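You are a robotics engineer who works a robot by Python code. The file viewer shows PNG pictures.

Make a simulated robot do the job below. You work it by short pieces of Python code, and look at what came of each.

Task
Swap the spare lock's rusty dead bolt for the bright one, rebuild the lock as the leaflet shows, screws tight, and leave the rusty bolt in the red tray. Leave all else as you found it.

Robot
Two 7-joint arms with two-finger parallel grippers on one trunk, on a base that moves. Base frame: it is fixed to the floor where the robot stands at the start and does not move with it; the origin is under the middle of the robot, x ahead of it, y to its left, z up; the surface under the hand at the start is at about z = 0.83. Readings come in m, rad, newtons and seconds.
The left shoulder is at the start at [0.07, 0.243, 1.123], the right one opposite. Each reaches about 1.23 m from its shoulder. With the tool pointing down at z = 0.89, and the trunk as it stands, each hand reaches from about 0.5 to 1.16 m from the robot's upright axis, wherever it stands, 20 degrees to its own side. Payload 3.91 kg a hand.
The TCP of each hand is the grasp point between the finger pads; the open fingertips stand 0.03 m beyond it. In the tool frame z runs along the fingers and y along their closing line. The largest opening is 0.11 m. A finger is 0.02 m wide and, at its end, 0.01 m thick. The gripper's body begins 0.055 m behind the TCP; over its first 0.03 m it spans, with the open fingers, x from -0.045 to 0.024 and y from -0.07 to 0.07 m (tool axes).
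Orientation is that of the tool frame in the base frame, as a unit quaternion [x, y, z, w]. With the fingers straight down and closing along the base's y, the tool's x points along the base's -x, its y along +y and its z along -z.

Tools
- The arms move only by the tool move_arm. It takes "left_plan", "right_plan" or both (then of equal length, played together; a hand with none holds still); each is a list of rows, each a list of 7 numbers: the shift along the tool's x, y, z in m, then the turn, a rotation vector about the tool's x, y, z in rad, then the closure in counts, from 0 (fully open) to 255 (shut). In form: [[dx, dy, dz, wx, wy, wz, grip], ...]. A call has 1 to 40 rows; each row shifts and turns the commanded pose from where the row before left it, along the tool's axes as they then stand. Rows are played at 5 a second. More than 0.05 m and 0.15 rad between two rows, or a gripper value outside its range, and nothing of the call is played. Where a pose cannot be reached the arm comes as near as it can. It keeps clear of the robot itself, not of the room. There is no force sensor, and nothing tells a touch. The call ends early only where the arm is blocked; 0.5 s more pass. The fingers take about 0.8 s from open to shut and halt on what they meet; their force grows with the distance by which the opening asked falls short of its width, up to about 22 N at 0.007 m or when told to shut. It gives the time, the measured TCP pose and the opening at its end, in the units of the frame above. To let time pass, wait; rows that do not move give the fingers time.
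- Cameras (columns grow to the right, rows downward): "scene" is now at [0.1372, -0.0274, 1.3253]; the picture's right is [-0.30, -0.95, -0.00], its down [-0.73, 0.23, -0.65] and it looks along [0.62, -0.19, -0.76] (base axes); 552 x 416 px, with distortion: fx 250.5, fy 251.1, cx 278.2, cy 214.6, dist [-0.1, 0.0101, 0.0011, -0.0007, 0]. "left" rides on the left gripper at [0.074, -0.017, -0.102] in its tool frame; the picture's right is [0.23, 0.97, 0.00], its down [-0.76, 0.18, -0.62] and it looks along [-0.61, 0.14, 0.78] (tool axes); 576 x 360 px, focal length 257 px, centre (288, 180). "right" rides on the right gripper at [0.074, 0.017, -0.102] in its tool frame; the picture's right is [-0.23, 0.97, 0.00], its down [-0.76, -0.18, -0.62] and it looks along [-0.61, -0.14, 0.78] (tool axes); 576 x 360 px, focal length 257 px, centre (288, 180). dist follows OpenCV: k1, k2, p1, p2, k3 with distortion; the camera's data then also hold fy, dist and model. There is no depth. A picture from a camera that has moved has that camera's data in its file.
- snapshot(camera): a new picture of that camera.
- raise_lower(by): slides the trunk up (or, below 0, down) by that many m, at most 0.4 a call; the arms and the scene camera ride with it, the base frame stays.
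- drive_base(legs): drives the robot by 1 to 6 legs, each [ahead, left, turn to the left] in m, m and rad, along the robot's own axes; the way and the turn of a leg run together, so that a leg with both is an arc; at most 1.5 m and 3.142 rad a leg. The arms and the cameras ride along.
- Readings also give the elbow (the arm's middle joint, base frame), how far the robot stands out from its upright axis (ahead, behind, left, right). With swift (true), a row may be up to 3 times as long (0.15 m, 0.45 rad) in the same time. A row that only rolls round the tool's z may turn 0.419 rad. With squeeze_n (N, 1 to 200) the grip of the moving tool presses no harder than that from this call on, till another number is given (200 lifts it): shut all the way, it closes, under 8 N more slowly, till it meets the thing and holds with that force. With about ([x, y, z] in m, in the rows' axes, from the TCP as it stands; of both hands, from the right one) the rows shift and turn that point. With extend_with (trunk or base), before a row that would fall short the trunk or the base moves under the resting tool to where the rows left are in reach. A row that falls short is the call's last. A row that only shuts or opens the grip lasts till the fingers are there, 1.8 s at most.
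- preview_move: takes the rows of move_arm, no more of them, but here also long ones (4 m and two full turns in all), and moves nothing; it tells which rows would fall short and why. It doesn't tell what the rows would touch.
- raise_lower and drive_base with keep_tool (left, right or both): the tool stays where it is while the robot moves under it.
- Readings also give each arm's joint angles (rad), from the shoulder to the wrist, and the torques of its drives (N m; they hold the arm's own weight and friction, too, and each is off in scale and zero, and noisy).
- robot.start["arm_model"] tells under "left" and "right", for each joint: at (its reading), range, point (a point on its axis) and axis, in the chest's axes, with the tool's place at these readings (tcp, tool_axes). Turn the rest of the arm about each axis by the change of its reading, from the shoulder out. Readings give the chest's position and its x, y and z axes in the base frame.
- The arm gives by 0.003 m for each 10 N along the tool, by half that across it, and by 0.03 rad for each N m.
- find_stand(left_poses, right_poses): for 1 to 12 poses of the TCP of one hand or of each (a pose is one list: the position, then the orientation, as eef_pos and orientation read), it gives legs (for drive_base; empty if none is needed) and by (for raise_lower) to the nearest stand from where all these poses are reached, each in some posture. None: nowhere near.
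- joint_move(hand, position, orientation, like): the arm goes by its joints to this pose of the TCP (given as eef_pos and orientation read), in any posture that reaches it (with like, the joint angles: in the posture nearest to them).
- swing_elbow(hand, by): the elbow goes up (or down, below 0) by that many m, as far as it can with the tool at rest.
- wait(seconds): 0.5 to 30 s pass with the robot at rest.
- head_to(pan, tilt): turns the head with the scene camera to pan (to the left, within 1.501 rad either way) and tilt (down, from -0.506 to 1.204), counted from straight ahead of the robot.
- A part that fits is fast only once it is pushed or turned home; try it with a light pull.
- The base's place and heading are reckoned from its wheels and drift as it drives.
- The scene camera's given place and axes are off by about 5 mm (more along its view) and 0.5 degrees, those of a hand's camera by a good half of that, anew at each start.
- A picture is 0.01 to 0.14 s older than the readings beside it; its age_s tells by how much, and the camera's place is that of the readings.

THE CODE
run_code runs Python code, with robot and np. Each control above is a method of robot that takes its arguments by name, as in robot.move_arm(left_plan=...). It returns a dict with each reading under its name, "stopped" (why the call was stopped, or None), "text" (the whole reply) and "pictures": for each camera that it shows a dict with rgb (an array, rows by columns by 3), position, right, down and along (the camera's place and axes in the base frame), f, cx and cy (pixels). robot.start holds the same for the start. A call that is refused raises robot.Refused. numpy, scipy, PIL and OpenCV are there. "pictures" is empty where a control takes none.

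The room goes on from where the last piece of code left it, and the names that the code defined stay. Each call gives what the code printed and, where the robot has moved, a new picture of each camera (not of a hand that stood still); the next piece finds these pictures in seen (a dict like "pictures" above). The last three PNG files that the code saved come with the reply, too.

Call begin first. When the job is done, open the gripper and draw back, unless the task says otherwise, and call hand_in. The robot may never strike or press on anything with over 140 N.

Request:
begin()

```text
The code runs in /workdir/runs/start0.
time: 0.0
left_eef_pos: [0.7287, 0.0405, 1.0619]
left_orientation: [0.0, 1.0, 0.001, -0.001]
left_opening: 0.1101
left_joint angles: [1.377, 0.487, -1.061, 1.838, 1.499, -2.014, 1.288]
left_joint torques: [47.9, 0.0, 23.89, 3.79, 0.1, -0.29, -0.68]
left_elbow: [0.5569, 0.4674, 1.045]
right_eef_pos: [0.4887, -0.4144, 0.9981]
right_orientation: [-0.001, 1.0, 0.001, 0.0]
right_opening: 0.1098
right_joint angles: [0.501, 1.306, -0.215, 2.398, 1.625, -1.943, 0.93]
right_joint torques: [13.35, 34.91, 13.3, 1.72, 0.04, -0.05, -0.35]
right_elbow: [0.1731, -0.7617, 1.0091]
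trunk travel left (down, up): [-0.568, 0.372]
robot x, y, heading: [-0.0022, 0.0013, -0.0]
stands out: [0.785, 0.27, 0.555, 0.86]
chest position: [0.0092, -0.0036, 1.1222]
chest axes: [[1.0, 0.0, -0.0081], [0.0, 1.0, 0.0027], [0.0081, -0.0027, 1.0]]
head pan, tilt: [-0.302, 0.857]
at 0 s; pictures: scene, right, left
```

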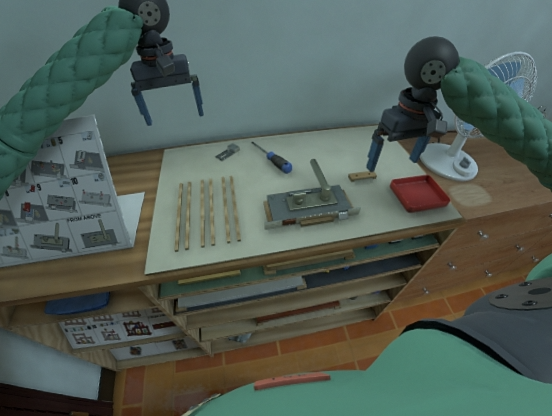

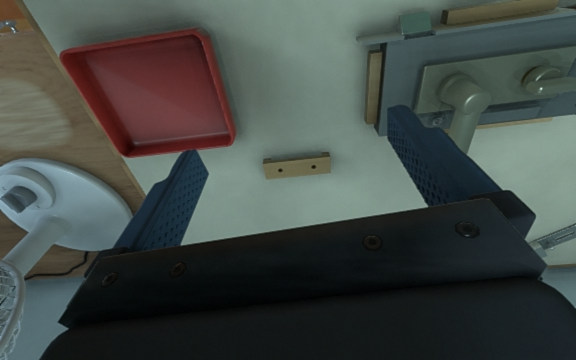

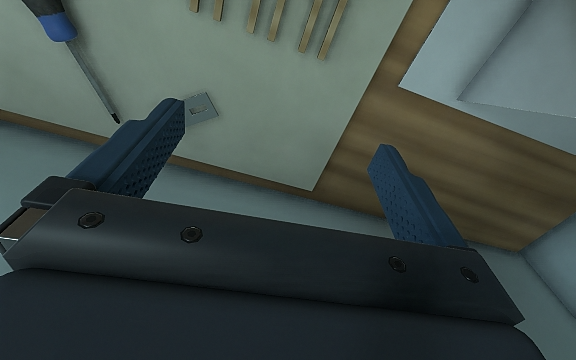

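```python
from PIL import Image
import cv2, time, json
print(robot.start.keys())
for k,v in robot.start['pictures'].items():
    print(k,{a:(b if a!='rgb' else b.shape) for a,b in v.items()})
print(robot.start['arm_model'])
def save(img,name,box=None,s=2):
    if isinstance(img,dict): img=img['rgb']
    im=Image.fromarray(np.asarray(img).astype(np.uint8))
    if box: im=im.crop(box)
    im=im.resize((int(im.width*s),int(im.height*s)),Image.BICUBIC)
    im.save(name)
save(robot.start['pictures']['scene'],'a.png',(130,110,470,290),4)
r=robot.head_to(pan=0.45,tilt=0.7)
print(r['text'])
r=robot.snapshot(camera='scene')
save(r['pictures']['scene'],'b.png',None,2.5)
```

```text
dict_keys(['stopped', 'text', 'time', 'left_eef_pos', 'left_orientation', 'left_opening', 'left_joint angles', 'left_joint torques', 'left_elbow', 'right_eef_pos', 'right_orientation', 'right_opening', 'right_joint angles', 'right_joint torques', 'right_elbow', 'trunk travel left (down, up)', 'robot x, y, heading', 'stands out', 'chest position', 'chest axes', 'head pan, tilt', 'pictures', 'arm_model'])
scene {'position': array([ 0.1372, -0.0274,  1.3253]), 'right': array([-2.971e-01, -9.548e-01, -2.000e-04]), 'down': array([-0.7275,  0.2265, -0.6477]), 'along': array([ 0.6185, -0.1923, -0.7619]), 'f': 250.5, 'cx': 278.2, 'cy': 214.6, 'fy': 251.1, 'dist': array([-0.1   ,  0.0101,  0.0011, -0.0007,  0.    ]), 'model': 'radial', 'age_s': 0.043, 'rgb': (416, 552, 3)}
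right {'position': array([ 0.4149, -0.3976,  1.1006]), 'right': array([ 2.259e-01,  9.742e-01, -7.000e-04]), 'down': array([ 0.7633, -0.1766,  0.6215]), 'along': array([ 0.6053, -0.1409, -0.7834]), 'f': 257.4, 'cx': 288.0, 'cy': 180.0, 'age_s': 0.043, 'rgb': (360, 576, 3)}
left {'position': array([0.6551, 0.0234, 1.1648]), 'right': array([-0.2278,  0.9738,  0.003 ]), 'down': array([0.7621, 0.1765, 0.6229]), 'along': array([ 0.6061,  0.1441, -0.7822]), 'f': 257.4, 'cx': 288.0, 'cy': 180.0, 'age_s': 0.049, 'rgb': (360, 576, 3)}
{'left': {'at': [1.37689, 0.48747, -1.06046, 1.83696, 1.49837, -2.01324, 1.28735], 'range': [[-1.15192, 2.96706], [-0.40143, 2.56563], [-2.56563, 2.56563], [0.03491, 2.51327], [-2.86234, 2.86234], [-2.00713, 2.00713], [-3.00197, 3.00197]], 'point': [[0.0609, 0.159, 0.0008], [0.0609, 0.2456, 0.0006], [0.2018, 0.3215, -0.0261], [0.5487, 0.4701, -0.0733], [0.6239, 0.341, -0.0056], [0.7075, 0.0471, 0.1423], [0.7083, 0.0469, 0.0873]], 'axis': [[0.0, -1.0, 0.0027], [0.1847, 0.0027, 0.9828], [-0.8683, -0.468, 0.1644], [0.0637, -0.4341, -0.8986], [-0.2461, 0.8658, -0.4357], [-0.96, -0.2797, -0.0135], [-0.0153, 0.0042, 0.9999]], 'slides': [False, False, False, False, False, False, False], 'tcp': [0.7104, 0.0463, -0.0477], 'tool_axes': [[-0.9999, 0.0, -0.0153], [0.0001, 1.0, -0.0042], [0.0153, -0.0042, -0.9999]]}, 'right': {'at': [0.50143, 1.30533, -0.21502, 2.39738, 1.62473, -1.9422, 0.92956], 'range': [[-1.15192, 2.96706], [-0.40143, 2.56563], [-2.56563, 2.56563], [0.03491, 2.51327], [-2.86234, 2.86234], [-2.00713, 2.00713], [-3.00197, 3.00197]], 'point': [[0.0609, -0.1528, 0.0017], [0.0609, -0.2394, 0.0019], [0.0816, -0.3961, -0.0348], [0.1654, -0.7595, -0.1095], [0.2828, -0.6626, -0.0484], [0.4701, -0.4085, 0.0764], [0.4709, -0.4087, 0.0214]], 'axis': [[0.0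, -1.0, 0.0027], [-0.873, -0.0013, -0.4878], [0.1279, -0.9656, -0.2264], [-0.2737, -0.2537, 0.9278], [0.5517, 0.7487, 0.3675], [0.8015, -0.5978, 0.0147], [0.0148, -0.0049, -0.9999]], 'slides': [False, False, False, False, False, False, False], 'tcp': [0.4729, -0.4094, -0.1136], 'tool_axes': [[-0.9999, -0.0005, -0.0148], [-0.0005, 1.0, -0.0049], [0.0148, -0.0049, -0.9999]]}}
time: 1.5
left_eef_pos: [0.7284, 0.0402, 1.0619]
left_orientation: [0.0, 1.0, 0.001, -0.001]
left_opening: 0.1101
left_joint angles: [1.377, 0.487, -1.061, 1.836, 1.499, -2.014, 1.288]
left_joint torques: [48.98, 0.17, 24.34, 4.67, -0.11, -0.31, -1.06]
left_elbow: [0.5569, 0.4674, 1.045]
right_eef_pos: [0.4886, -0.4143, 0.998]
right_orientation: [-0.001, 1.0, 0.001, -0.001]
right_opening: 0.1098
right_joint angles: [0.501, 1.306, -0.215, 2.396, 1.627, -1.943, 0.93]
right_joint torques: [14.25, 33.58, 12.64, 1.56, 0.02, 0.04, -0.41]
right_elbow: [0.1731, -0.7617, 1.0091]
trunk travel left (down, up): [-0.568, 0.372]
robot x, y, heading: [-0.0022, 0.0013, -0.0]
stands out: [0.785, 0.27, 0.555, 0.86]
chest position: [0.0092, -0.0036, 1.1222]
chest axes: [[1.0, 0.0, -0.0081], [0.0, 1.0, 0.0027], [0.0081, -0.0027, 1.0]]
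head pan, tilt: [0.45, 0.7]
at 2 s; pictures: scene, a.png, b.png
```

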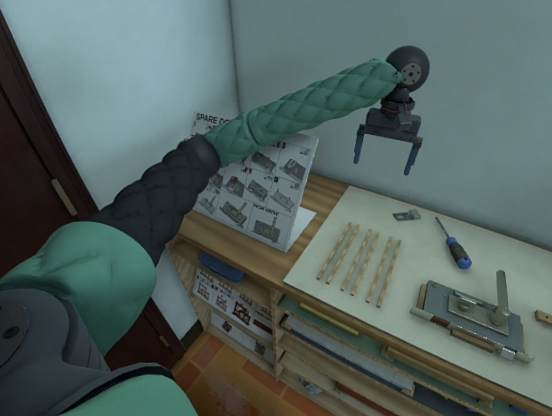

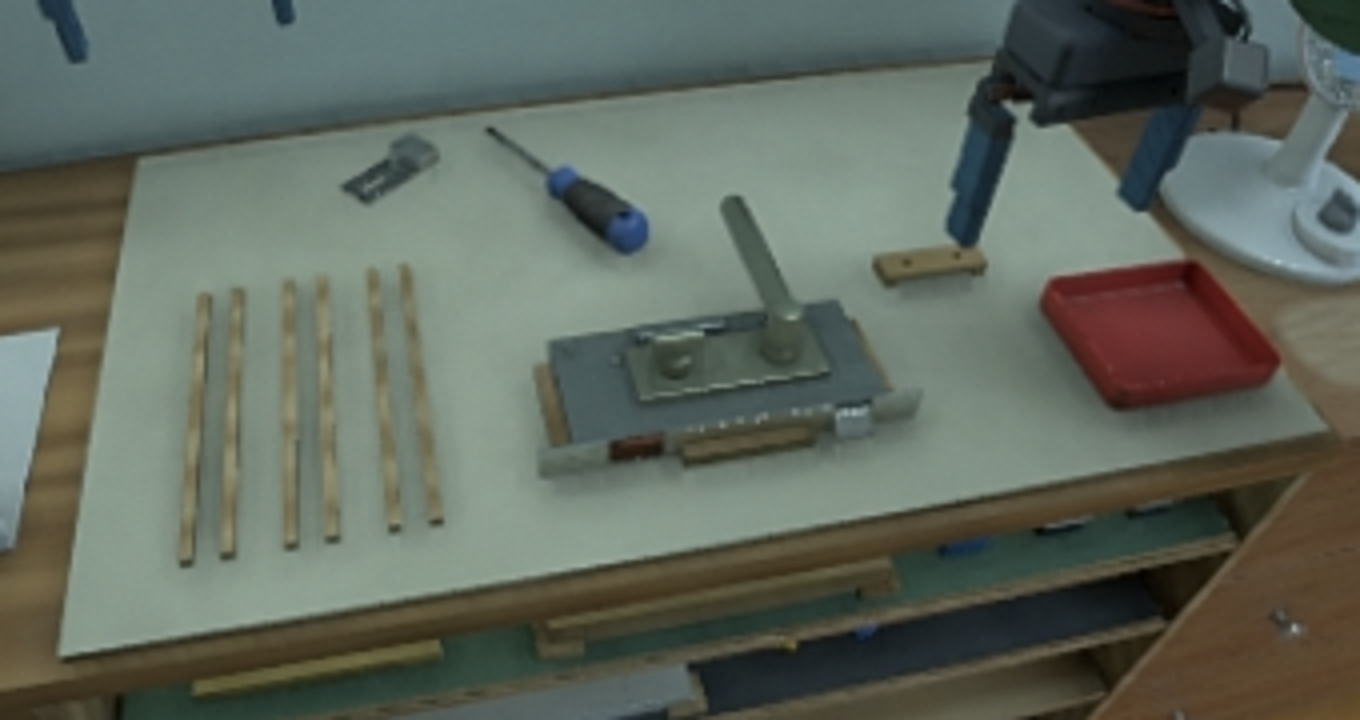

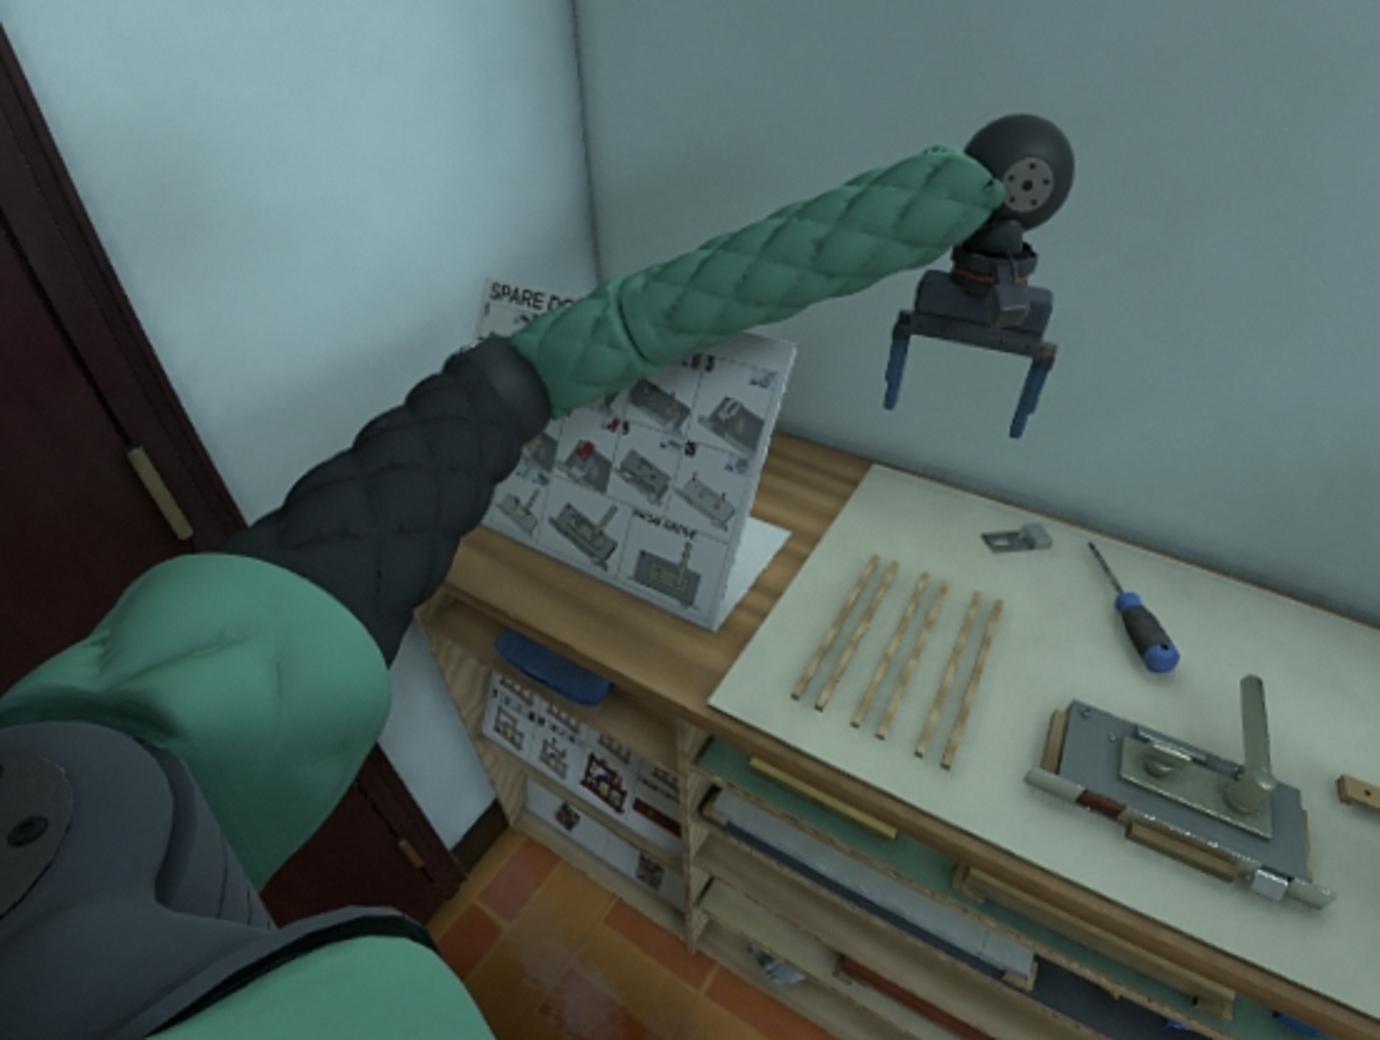

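```python
from scipy.spatial.transform import Rotation as Rot, Slerp
np.set_printoptions(precision=4,suppress=True,linewidth=150)
def ray(p,u,v):
    if 'dist' in p:
        K=np.array([[p['f'],0,p['cx']],[0,p.get('fy',p['f']),p['cy']],[0,0,1]])
        x,y=cv2.undistortPointsIter(np.array([[[u,v]]],float),K,np.array(p['dist']),None,None,(3,50,1e-9))[0,0]
    else:
        x=(u-p['cx'])/p['f']; y=(v-p['cy'])/p['f']
    d=np.array(p['right'])*x+np.array(p['down'])*y+np.array(p['along'])
    return np.array(p['position']),d/np.linalg.norm(d)
def onz(p,u,v,z):
    o,d=ray(p,u,v); return o+d*(z-o[2])/d[2]
def proj(p,P):
    P=np.atleast_2d(P)-p['position']
    c=np.stack([P@p['right'],P@p['down'],P@p['along']],1)
    x=c[:,0]/c[:,2]; y=c[:,1]/c[:,2]
    if 'dist' in p:
        k1,k2,p1,p2,k3=p['dist']; r2=x*x+y*y; f=1+k1*r2+k2*r2*r2+k3*r2**3
        x,y=x*f+2*p1*x*y+p2*(r2+2*x*x), y*f+p1*(r2+2*y*y)+2*p2*x*y
    return np.stack([p['cx']+p['f']*x,p['cy']+p.get('fy',p['f'])*y],1)
def tri(obs):
    A=np.zeros((3,3));b=np.zeros(3);rs=[]
    for p,u,v in obs:
        o,d=ray(p,u,v);M=np.eye(3)-np.outer(d,d);A+=M;b+=M@o;rs.append((o,d))
    X=np.linalg.solve(A,b)
    return X,[np.linalg.norm(np.cross(X-o,d)) for o,d in rs]
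S0=robot.start['pictures']['scene'];S1=r['pictures']['scene']
R0=robot.start['pictures']['right'];L0=robot.start['pictures']['left']
print('leaf BR',onz(S1,287,251,.83),'BL',onz(S1,190,209,.83), 'back',onz(S1,316,214,.83))
print('TR',tri([(S0,94,114),(S1,319,137)]))
print('mat',[onz(S0,*q,.83) for q in [(145,274),(164,149),(463,218),(383,125)]])
print('holes',tri([(S0,356.7,175.5),(R0,314,166.5)]),tri([(S0,369,173.7),(R0,280,170)]))
print('tip',tri([(S0,252,142.5),(L0,118,122)]))
print('lock',[onz(S0,*q,.85) for q in [(267,195),(339,185),(272,221),(353,209)]])
```

```text
leaf BR [0.5511 0.2109 0.83  ] BL [0.5777 0.5702 0.83  ] back [0.7297 0.1915 0.83  ]
TR (array([0.7017, 0.1984, 1.0932]), [np.float64(0.00030364423862190684), np.float64(0.0003036442386218392)])
mat [array([0.4624, 0.1815, 0.83  ]), array([0.9413, 0.1366, 0.83  ]), array([ 0.3785, -0.6301,  0.83  ]), array([ 0.8559, -0.6803,  0.83  ])]
holes (array([ 0.5938, -0.4076,  0.8532]), [np.float64(0.0005287502655747354), np.float64(0.0005287502655747773)]) (array([ 0.591 , -0.4479,  0.8522]), [np.float64(0.0009977634841552728), np.float64(0.000997763484155346)])
tip (array([ 0.8543, -0.1594,  0.8484]), [np.float64(0.001475162491789947), np.float64(0.0014751624917898674)])
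lock [array([ 0.5974, -0.1392,  0.85  ]), array([ 0.576 , -0.3417,  0.85  ]), array([ 0.508 , -0.1269,  0.85  ]), array([ 0.4841, -0.3361,  0.85  ])]
at 2 s; pictures: none, as the robot has not moved
```

```python
ims=[];look={}
for pan,tilt in [(1.3,0.5),(-1.2,0.55),(-0.3,0.6)]:
    robot.head_to(pan=pan,tilt=tilt)
    p=robot.snapshot(camera='scene')['pictures']['scene'];look[pan]=p
    ims.append(p['rgb'])
save(np.hstack(ims[:2]),'a.png',None,1.5)
```

```text
at 7 s; pictures: scene, a.png
```

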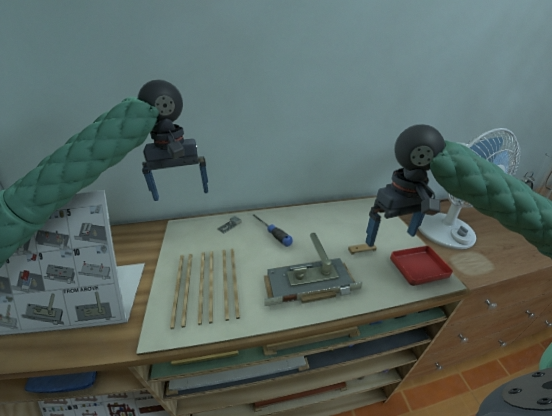

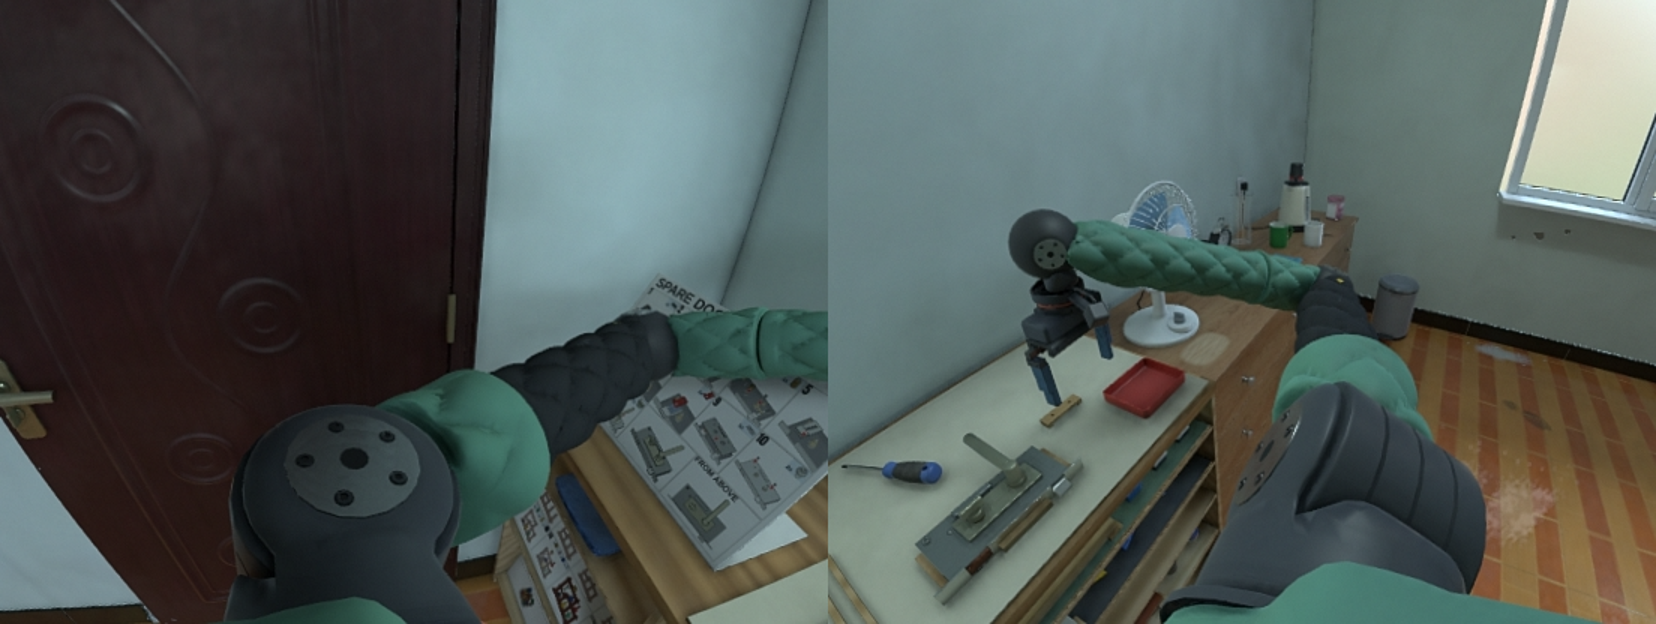

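```python
p=look[1.3]
print(onz(p,475/1.5,578/1.5,0),onz(p,10/1.5,622/1.5,0.08),onz(p,140/1.5,608/1.5,0.08))
print(onz(S1,570/2.5,260/2.5,1.0), onz(S1,490/2.5,840/2.5,0))
def st():
    return robot.wait(seconds=0.5)
state={'r':r}
def pose(r,h): return np.array(r[h+'_eef_pos']),Rot.from_quat(r[h+'_orientation'])
DOWN=Rot.from_quat([0,1,0,0])
def ori(yaw=0,pitch=0,roll=0):
    # yaw about base z (deg); pitch>0 tips the fingers forward (away from the camera side)
    return Rot.from_euler('z',yaw,degrees=True)*Rot.from_euler('y',-pitch,degrees=True)*Rot.from_euler('x',roll,degrees=True)*DOWN
def rows_between(p0,R0_,p1,R1,g,step=0.04,astep=0.13,nmin=1):
    d=np.linalg.norm(p1-p0); rv=(R0_.inv()*R1).as_rotvec(); a=np.linalg.norm(rv)
    n=max(nmin,int(np.ceil(d/step-1e-9)),int(np.ceil(a/astep-1e-9)))
    rows=[];Rc=R0_
    for i in range(n):
        rows.append(list(Rc.inv().apply((p1-p0)/n))+list(rv/n)+[g])
        Rc=Rc*Rot.from_rotvec(rv/n)
    return [[float(x) for x in q] for q in rows]
r=st()
p0,Q0=pose(r,'left')
rows=rows_between(p0,Q0,np.array([0.55,0.33,1.12]),ori(0,37),0)
print(robot.preview_move(left_plan=rows)['text'])
```

```text
[0.4425 0.6702 0.    ] [-1.0622  0.8096  0.08  ] [-0.6342  0.7904  0.08  ]
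[1.099  0.7561 1.    ] [0.4563 0.6882 0.    ]
every row is in reach
at 8 s; pictures: scene
```

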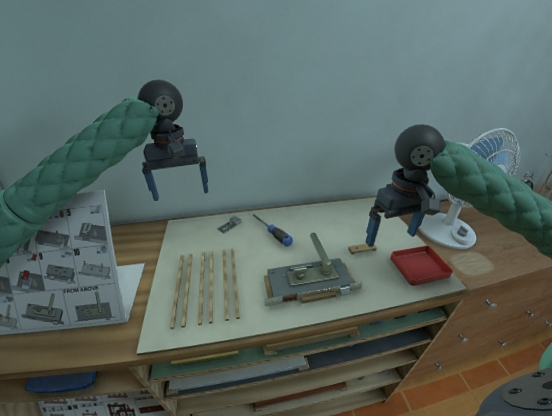

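```python
r=robot.drive_base(legs=[[-0.2,-0.2,0]])
print(r['text'])
last=r
grip={'left':0,'right':0}
def mv(h,p=None,Q=None,g=None,step=0.04,astep=0.13,nmin=1,verbose=True,**kw):
    global last
    p0,Q0=pose(last,h)
    if p is None:p=p0
    if Q is None:Q=Q0
    if g is not None: grip[h]=g
    rows=rows_between(p0,Q0,np.array(p,float),Q,grip[h],step,astep,nmin)
    while rows:
        last=robot.move_arm(**{h+'_plan':rows[:40]},**kw); rows=rows[40:]
        if last['stopped']: print('STOP',last['stopped']);break
    p1,Q1=pose(last,h)
    if verbose: print(h,'at',p1,'err mm',(p1-p)*1000,'rot err',np.degrees((Q1*Q.inv()).as_rotvec()),'open',last[h+'_opening'],'elbow',last[h+'_elbow'],'t',last['time'])
    return last
mv('left',[0.5,0.1,1.12],ori(0,30))
print(last['text'])
```

```text
time: 10.5
left_eef_pos: [0.5342, -0.1556, 1.0617]
left_orientation: [-0.002, 1.0, 0.001, -0.001]
left_opening: 0.1101
left_joint angles: [1.377, 0.487, -1.061, 1.836, 1.499, -2.014, 1.286]
left_joint torques: [46.89, 0.46, 24.71, 4.98, 0.02, -0.46, -1.07]
left_elbow: [0.3612, 0.271, 1.0431]
right_eef_pos: [0.2956, -0.6122, 0.9979]
right_orientation: [-0.002, 1.0, 0.001, -0.002]
right_opening: 0.1098
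right_joint angles: [0.503, 1.304, -0.216, 2.396, 1.625, -1.944, 0.93]
right_joint torques: [14.24, 34.5, 12.79, 1.99, 0.13, 0.08, -0.31]
right_elbow: [-0.0144, -0.9611, 1.0054]
trunk travel left (down, up): [-0.568, 0.372]
robot x, y, heading: [-0.1937, -0.2016, 0.002]
stands out: [0.785, 0.27, 0.555, 0.86]
chest position: [-0.1855, -0.2016, 1.1222]
chest axes: [[1.0, 0.0034, -0.0083], [-0.0034, 1.0, 0.0027], [0.0083, -0.0027, 1.0]]
head pan, tilt: [-0.298, 0.602]
left at [0.4984 0.1023 1.1213] err mm [-1.6  2.3  1.3] rot err [ 0.2511  0.0929 -0.0514] open 0.1101 elbow [0.1492, 0.5077, 1.1339] t 13.0
time: 13.0
left_eef_pos: [0.4984, 0.1023, 1.1213]
left_orientation: [0.001, 0.966, 0.002, 0.258]
left_opening: 0.1101
left_joint angles: [1.576, 1.098, -1.208, 2.176, 1.318, -1.611, 1.025]
left_joint torques: [32.46, -1.17, 23.52, -0.62, -0.67, 0.02, -0.84]
left_elbow: [0.1492, 0.5077, 1.1339]
right_eef_pos: [0.2954, -0.6117, 0.9984]
right_orientation: [-0.002, 1.0, 0.001, -0.001]
right_opening: 0.1098
right_joint angles: [0.499, 1.304, -0.211, 2.391, 1.627, -1.944, 0.925]
right_joint torques: [13.55, 33.28, 13.44, 1.57, 0.14, -0.11, -0.24]
right_elbow: [-0.0186, -0.96, 1.0078]
left joints allow a turn about the tool's z of: [4.014, -1.92]
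trunk travel left (down, up): [-0.568, 0.372]
robot x, y, heading: [-0.1937, -0.2015, 0.002]
stands out: [0.717, 0.27, 0.796, 0.858]
chest position: [-0.1858, -0.2001, 1.1202]
chest axes: [[1.0, 0.0036, -0.0066], [-0.0036, 1.0, 0.0006], [0.0066, -0.0006, 1.0]]
head pan, tilt: [-0.298, 0.602]
at 13 s; pictures: scene, right, left
```

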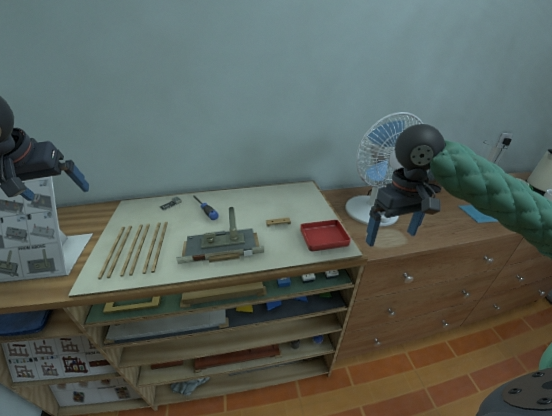

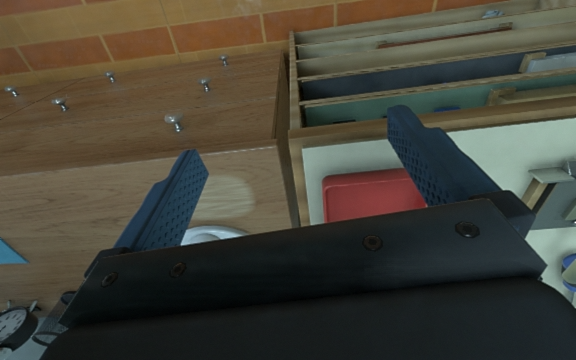

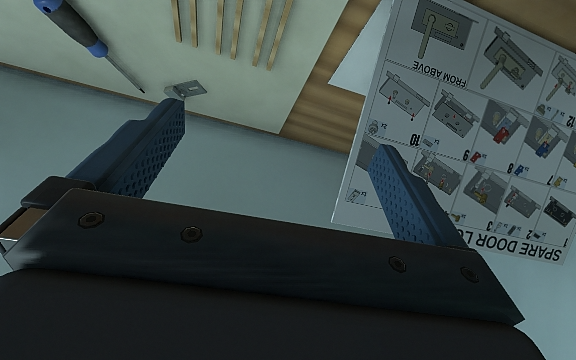

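```python
CAM={}
for h in ['left','right']:
    p=robot.start['pictures'][h];P,Q=pose(robot.start,h)
    CAM[h]=(Q.inv().apply(p['position']-P),Q.inv()*Rot.from_matrix(np.stack([p['right'],p['down'],p['along']],1)))
    print(CAM[h][0],CAM[h][1].as_matrix().T)
last=robot.drive_base(legs=[[0,-0.12,0]])
lu=np.array([0.1,0.995,0]);lu/=np.linalg.norm(lu)
lv=np.array([0.7017,0.1984,1.0932])-np.array([0.5511,0.2109,0.83]);lv-=lu*(lv@lu);LH=np.linalg.norm(lv);lv/=LH
ln=np.cross(lv,lu);print(ln,LH)   # toward the viewer
LB=np.array([0.5511,0.2109,0.83])
def leafpose(a,b,D,off=20):
    # camera D in front of leaflet point (a,b); that point appears 'off' deg above picture centre
    X=LB+lu*a+lv*b
    Rc=Rot.from_matrix(np.stack([lu,lv,-ln],1))*Rot.from_euler('x',-off,degrees=True)
    Q=Rc*CAM['left'][1].inv()
    P=X+ln*D-Q.apply(CAM['left'][0])
    tips=[P+Q.apply([0,s*0.065,0.03]) for s in (-1,1)]
    print('tip clearance',[(t-LB)@ln for t in tips],[t[2] for t in tips])
    return P,Q
P,Q=leafpose(0.18,0.17,0.27,18)
print(P,Q.as_matrix())
p0,Q0=pose(last,'left')
print(robot.preview_move(left_plan=rows_between(p0,Q0,P,Q,0))['text'])
```

```text
[ 0.0738 -0.0169 -0.1028] [[ 0.2278  0.9737 -0.0005]
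 [-0.7609  0.1777 -0.6241]
 [-0.6076  0.1426  0.7813]]
[ 0.0738  0.0172 -0.1025] [[-0.2278  0.9737  0.0026]
 [-0.7629 -0.1769 -0.6218]
 [-0.605  -0.1437  0.7831]]
[-0.8629  0.0867  0.4979] 0.3034863632285367
tip clearance [np.float64(0.12430211629301663), np.float64(0.11381225232174726)] [np.float64(1.04821490402125), np.float64(1.0670109283590197)]
[0.5435 0.3922 1.0808] [[-0.7245  0.2725  0.6331]
 [ 0.3018  0.9512 -0.0642]
 [-0.6197  0.1446 -0.7714]]
every row is in reach
at 15 s; pictures: scene, right, left
```

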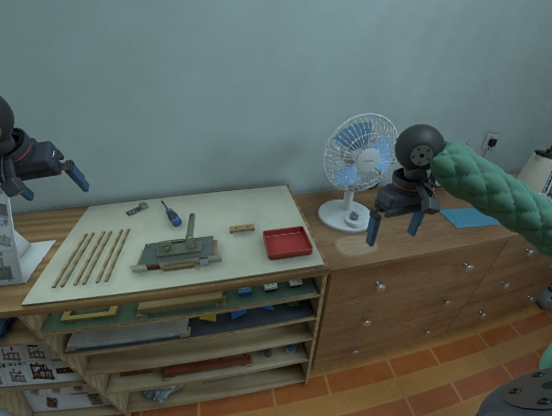

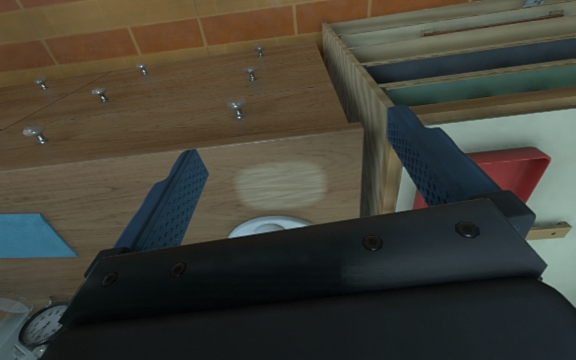

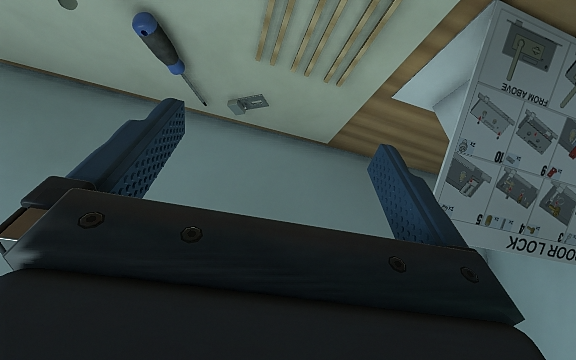

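```python
P,Q=leafpose(0.18,0.17,0.27,18)
mv('left',[0.48,0.1,1.11],Q)
mv('left',P,Q)
def leafview(p,name,a0,a1,b0,b1,ppm=3500):
    W=int((a1-a0)*ppm);H=int((b1-b0)*ppm)
    aa,bb=np.meshgrid(a1-np.arange(W)/ppm,b1-np.arange(H)/ppm)
    X=LB+aa.reshape(-1,1)*lu+bb.reshape(-1,1)*lv
    uv=proj(p,X).astype(np.float32).reshape(H,W,2)
    im=cv2.remap(p['rgb'],uv[...,0],uv[...,1],cv2.INTER_CUBIC)
    im=np.clip(im.astype(float)*1.6,0,255).astype(np.uint8)
    Image.fromarray(im).save(name)
p=robot.snapshot(camera='left')['pictures']['left']
leafview(p,'a.png',-0.02,0.4,-0.02,0.33)
```

```text
tip clearance [np.float64(0.12430211629301663), np.float64(0.11381225232174726)] [np.float64(1.04821490402125), np.float64(1.0670109283590197)]
left at [0.4795 0.1013 1.1079] err mm [-0.5  1.3 -2.1] rot err [-0.1055 -0.0646  0.0378] open 0.1101 elbow [0.0073, 0.4502, 1.1224] t 16.7
left at [0.5454 0.3931 1.0807] err mm [ 1.9196  0.9461 -0.054 ] rot err [-0.1289  0.078   0.1643] open 0.1101 elbow [-0.0655, 0.4605, 1.1219] t 19.2
at 19 s; pictures: scene, right, left, a.png
```

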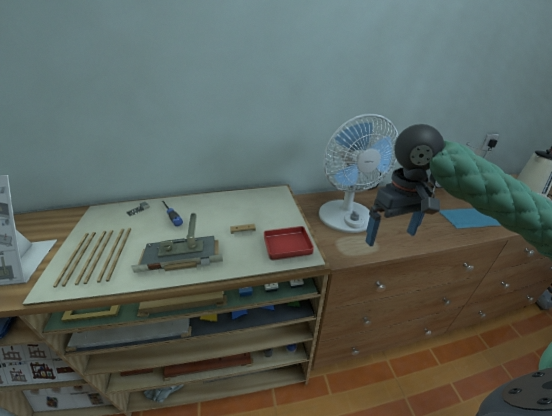

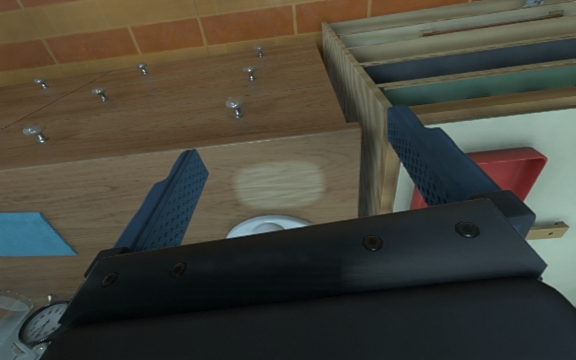

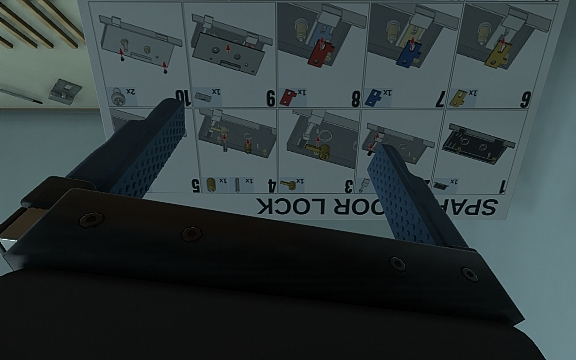

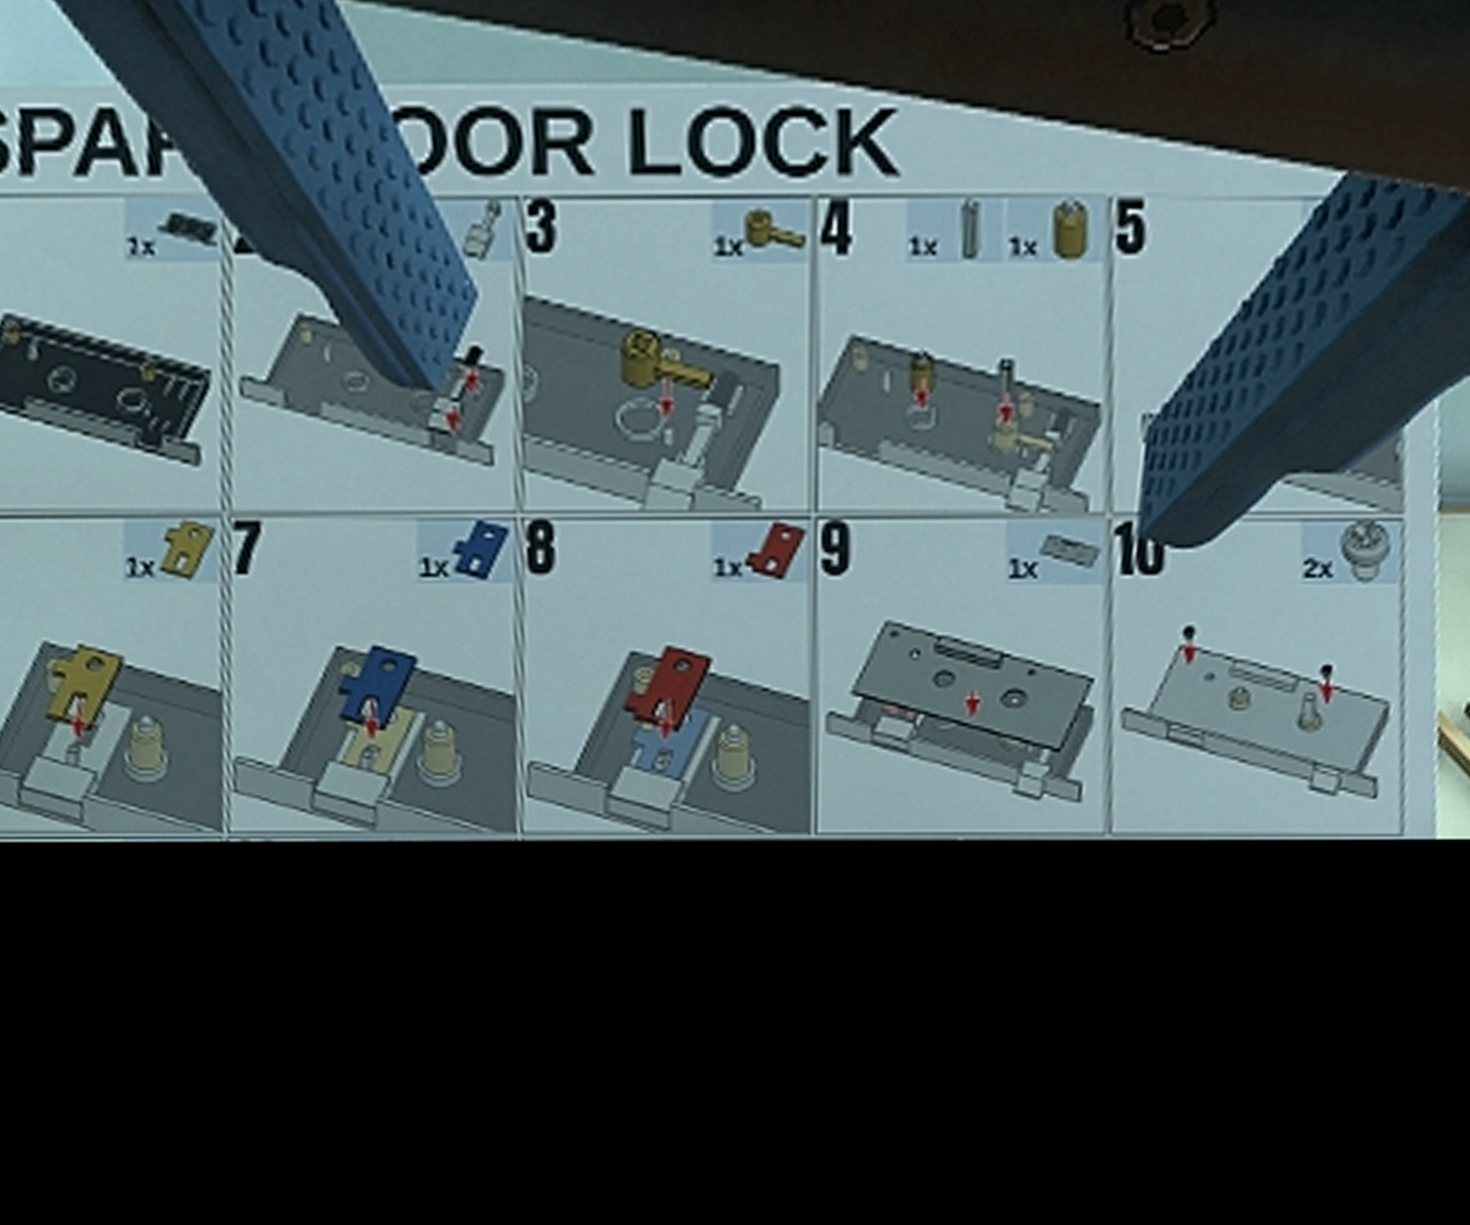

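```python
LP={}
for key,(a,b) in {'A':(0.29,0.215),'B':(0.06,0.215),'C':(0.09,0.07),'D':(0.29,0.07)}.items():
    P,Q=leafpose(a,b,0.195,20)
    mv('left',P,Q)
    LP[key]=robot.snapshot(camera='left')['pictures']['left']
leafview(LP['A'],'a.png',0.15,0.43,0.13,0.29,5500)
leafview(LP['B'],'b.png',-0.02,0.2,0.13,0.29,6000)
leafview(LP['C'],'c.png',-0.02,0.22,0.0,0.17,6000)
```

```text
tip clearance [np.float64(0.04974885727464929), np.float64(0.04023192238534066)] [np.float64(1.0545283251459687), np.float64(1.0741115991061956)]
left at [0.6457 0.4906 1.0868] err mm [ 3.205  -2.1568  0.0194] rot err [-0.0181  0.2503 -0.4053] open 0.1101 elbow [0.0285, 0.4436, 1.1195] t 21.0
tip clearance [np.float64(0.04974885727464924), np.float64(0.04023192238534059)] [np.float64(1.0545283251459687), np.float64(1.0741115991061956)]
left at [0.6172 0.264  1.0872] err mm [-2.2953  0.0903  0.4194] rot err [ 0.1271 -0.1679  0.0078] open 0.1101 elbow [0.0296, 0.4434, 1.1167] t 24.1
tip clearance [np.float64(0.0497488572746493), np.float64(0.04023192238534077)] [np.float64(0.9287763816516871), np.float64(0.9483596556119142)]
left at [0.5498 0.3001 0.9606] err mm [-0.8667 -0.8783 -0.4287] rot err [ 0.2328 -0.1855  0.0483] open 0.1101 elbow [-0.0589, 0.4604, 1.1113] t 25.4
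tip clearance [np.float64(0.04974885727464935), np.float64(0.040231922385340825)] [np.float64(0.9287763816516871), np.float64(0.9483596556119142)]
left at [0.5725 0.5004 0.9616] err mm [1.8335 0.4242 0.5713] rot err [-0.3616  0.0436  0.0772] open 0.1101 elbow [-0.0578, 0.4615, 1.1103] t 27.6
at 28 s; pictures: scene, left, a.png, b.png, c.png
```

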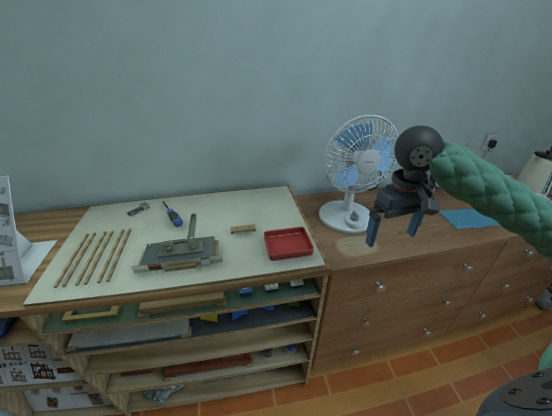

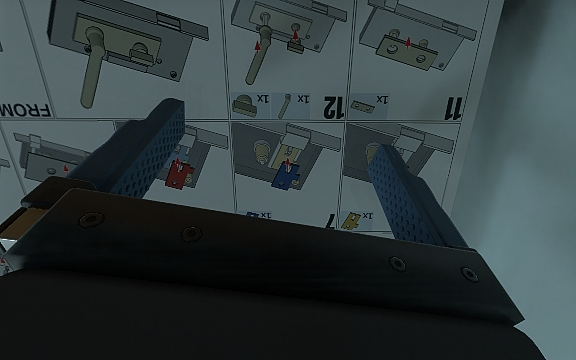

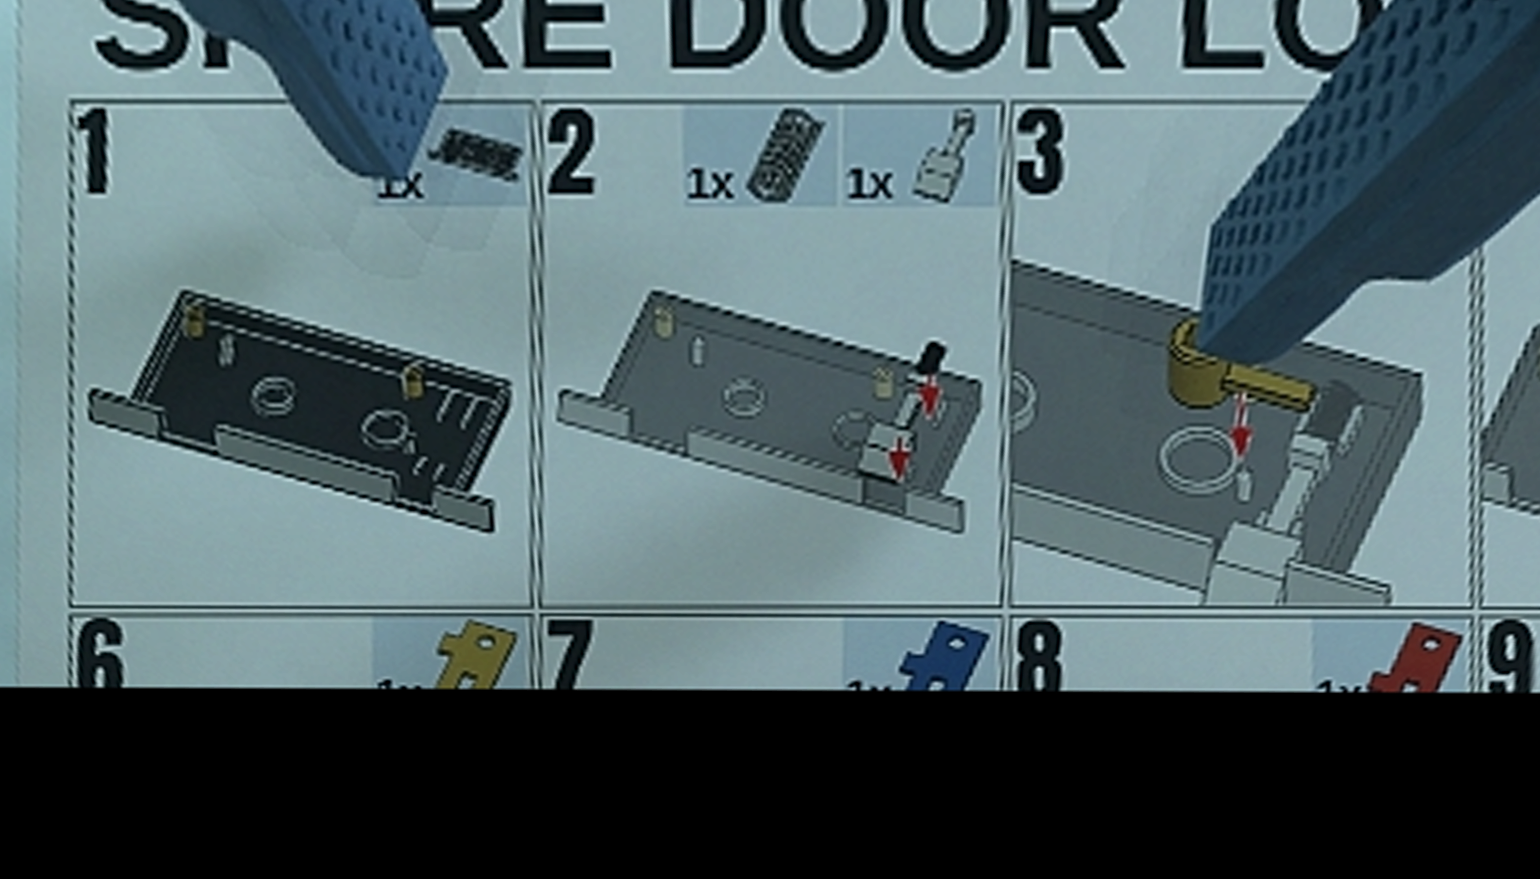

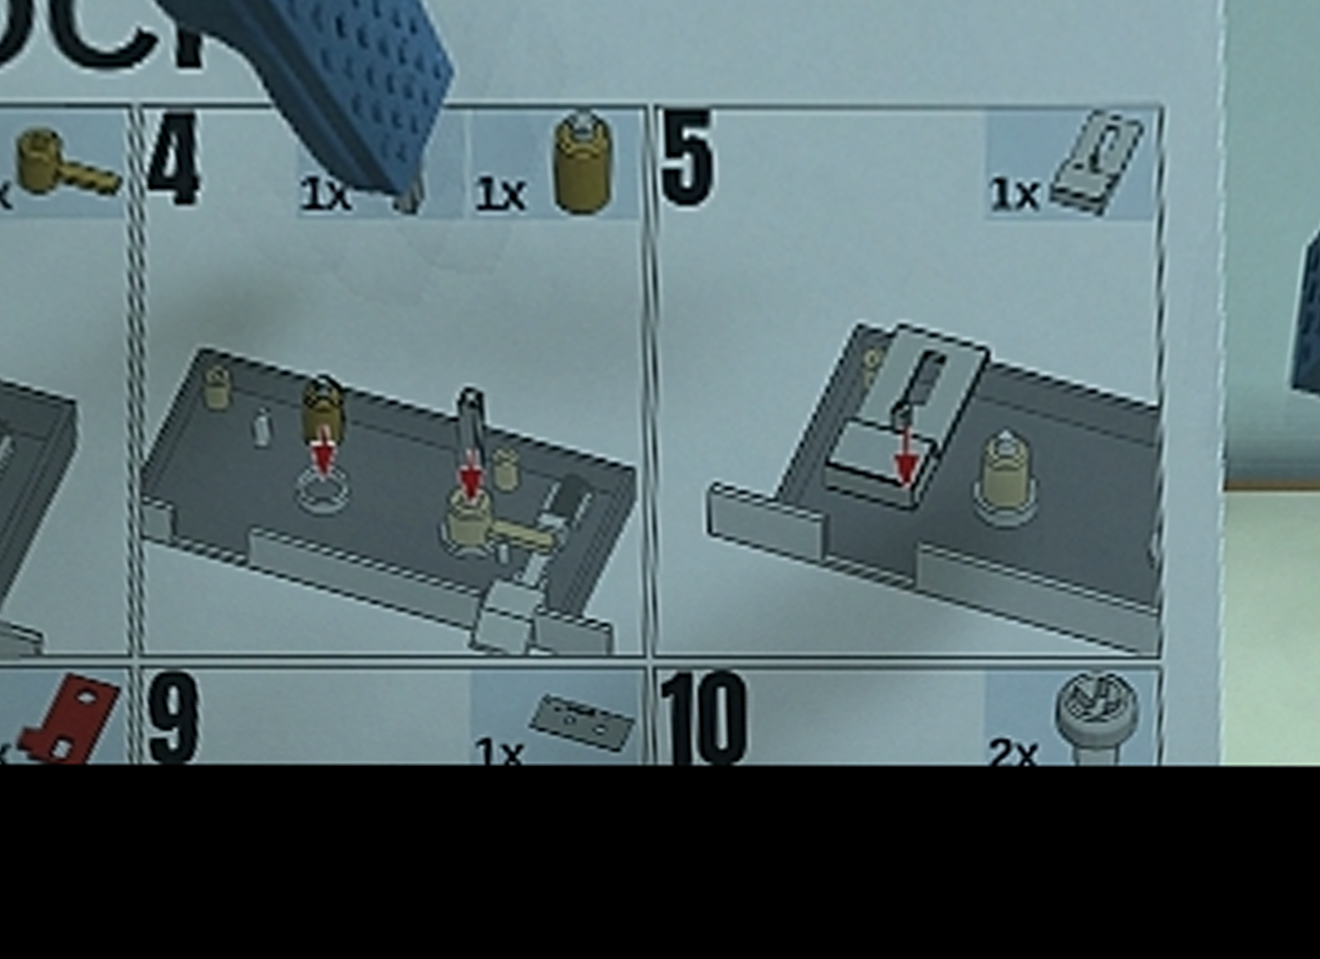

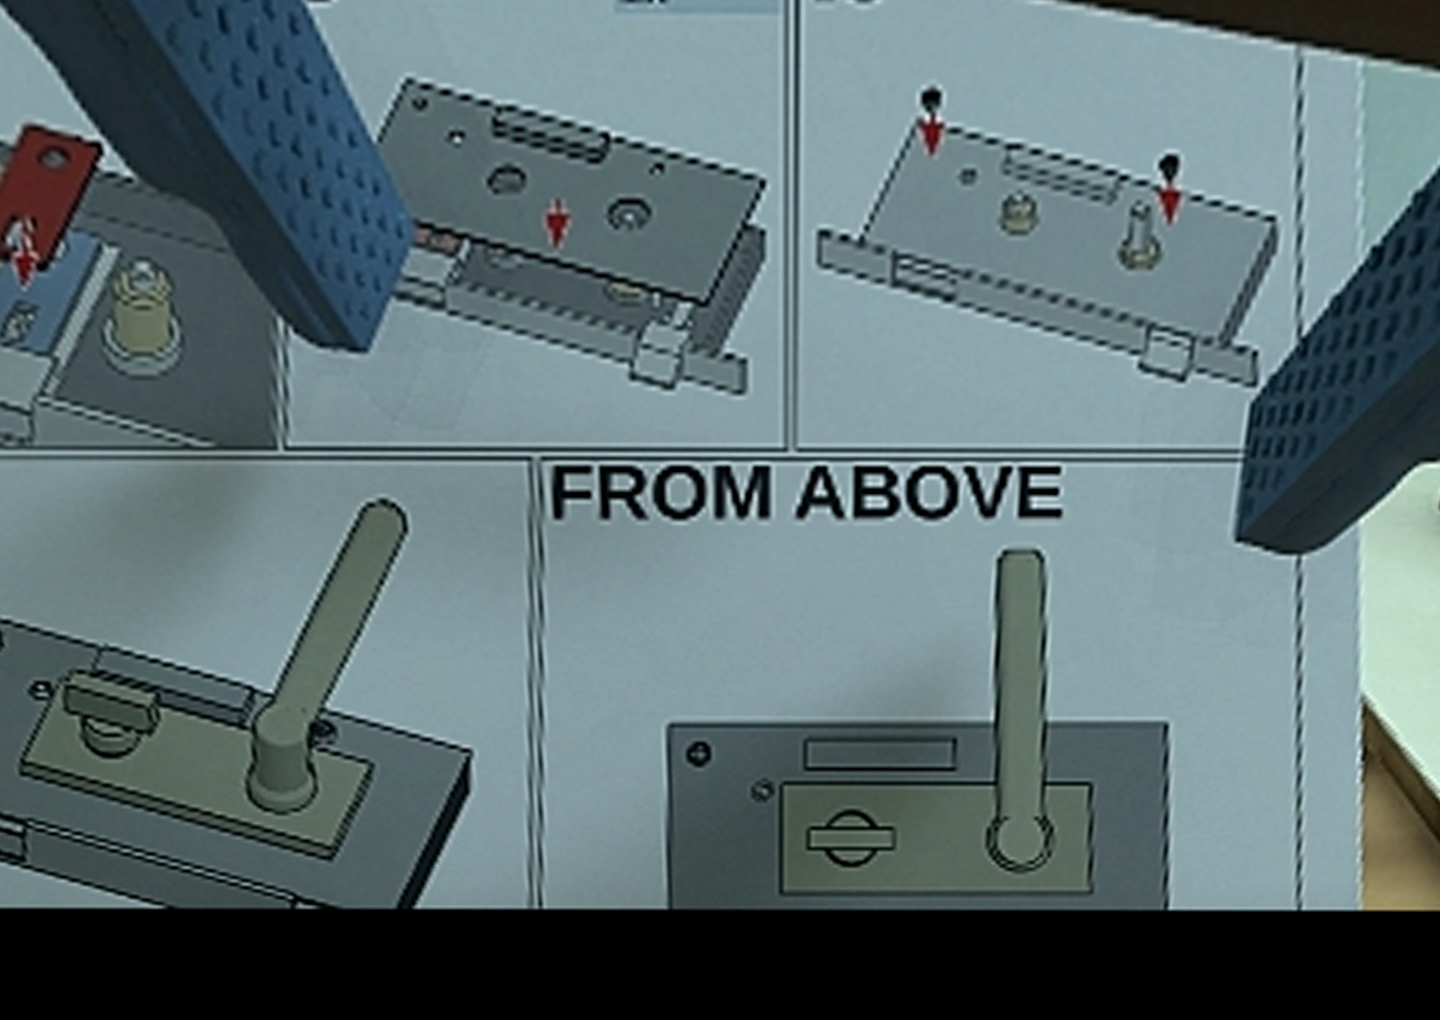

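```python
P,Q=leafpose(0.29,0.13,0.195,20)
mv('left',P,Q)
LP['E']=robot.snapshot(camera='left')['pictures']['left']
P,Q=leafpose(0.1,0.04,0.21,20)
mv('left',P,Q)
LP['F']=robot.snapshot(camera='left')['pictures']['left']
leafview(LP['E'],'a.png',0.16,0.43,0.08,0.19,5800)
leafview(LP['D'],'b.png',0.12,0.43,0.015,0.11,5000)
leafview(LP['F'],'c.png',-0.02,0.25,0.0,0.11,5800)
mv('left',[0.45,0.1,1.08],Q)
```

```text
tip clearance [np.float64(0.049748857274649255), np.float64(0.040231922385340665)] [np.float64(0.9808116686148379), np.float64(1.000394942575065)]
left at [0.5998 0.497  1.0121] err mm [-0.5886  0.0114 -0.964 ] rot err [ 0.0391 -0.0446 -0.0302] open 0.1101 elbow [-0.0267, 0.4591, 1.1095] t 28.6
tip clearance [np.float64(0.0647488572746493), np.float64(0.05523192238534077)] [np.float64(0.9102267068977112), np.float64(0.9298099808579383)]
left at [0.5239 0.3127 0.943 ] err mm [ 0.038  -1.0226  0.521 ] rot err [ 0.0866 -0.1705  0.1135] open 0.1101 elbow [-0.085, 0.4628, 1.1179] t 30.3
left at [0.4513 0.1008 1.0788] err mm [ 1.3  0.8 -1.2] rot err [-0.1476  0.4919  0.0401] open 0.1101 elbow [-0.027, 0.4559, 1.1166] t 32.8
at 33 s; pictures: scene, left, a.png, b.png, c.png
```

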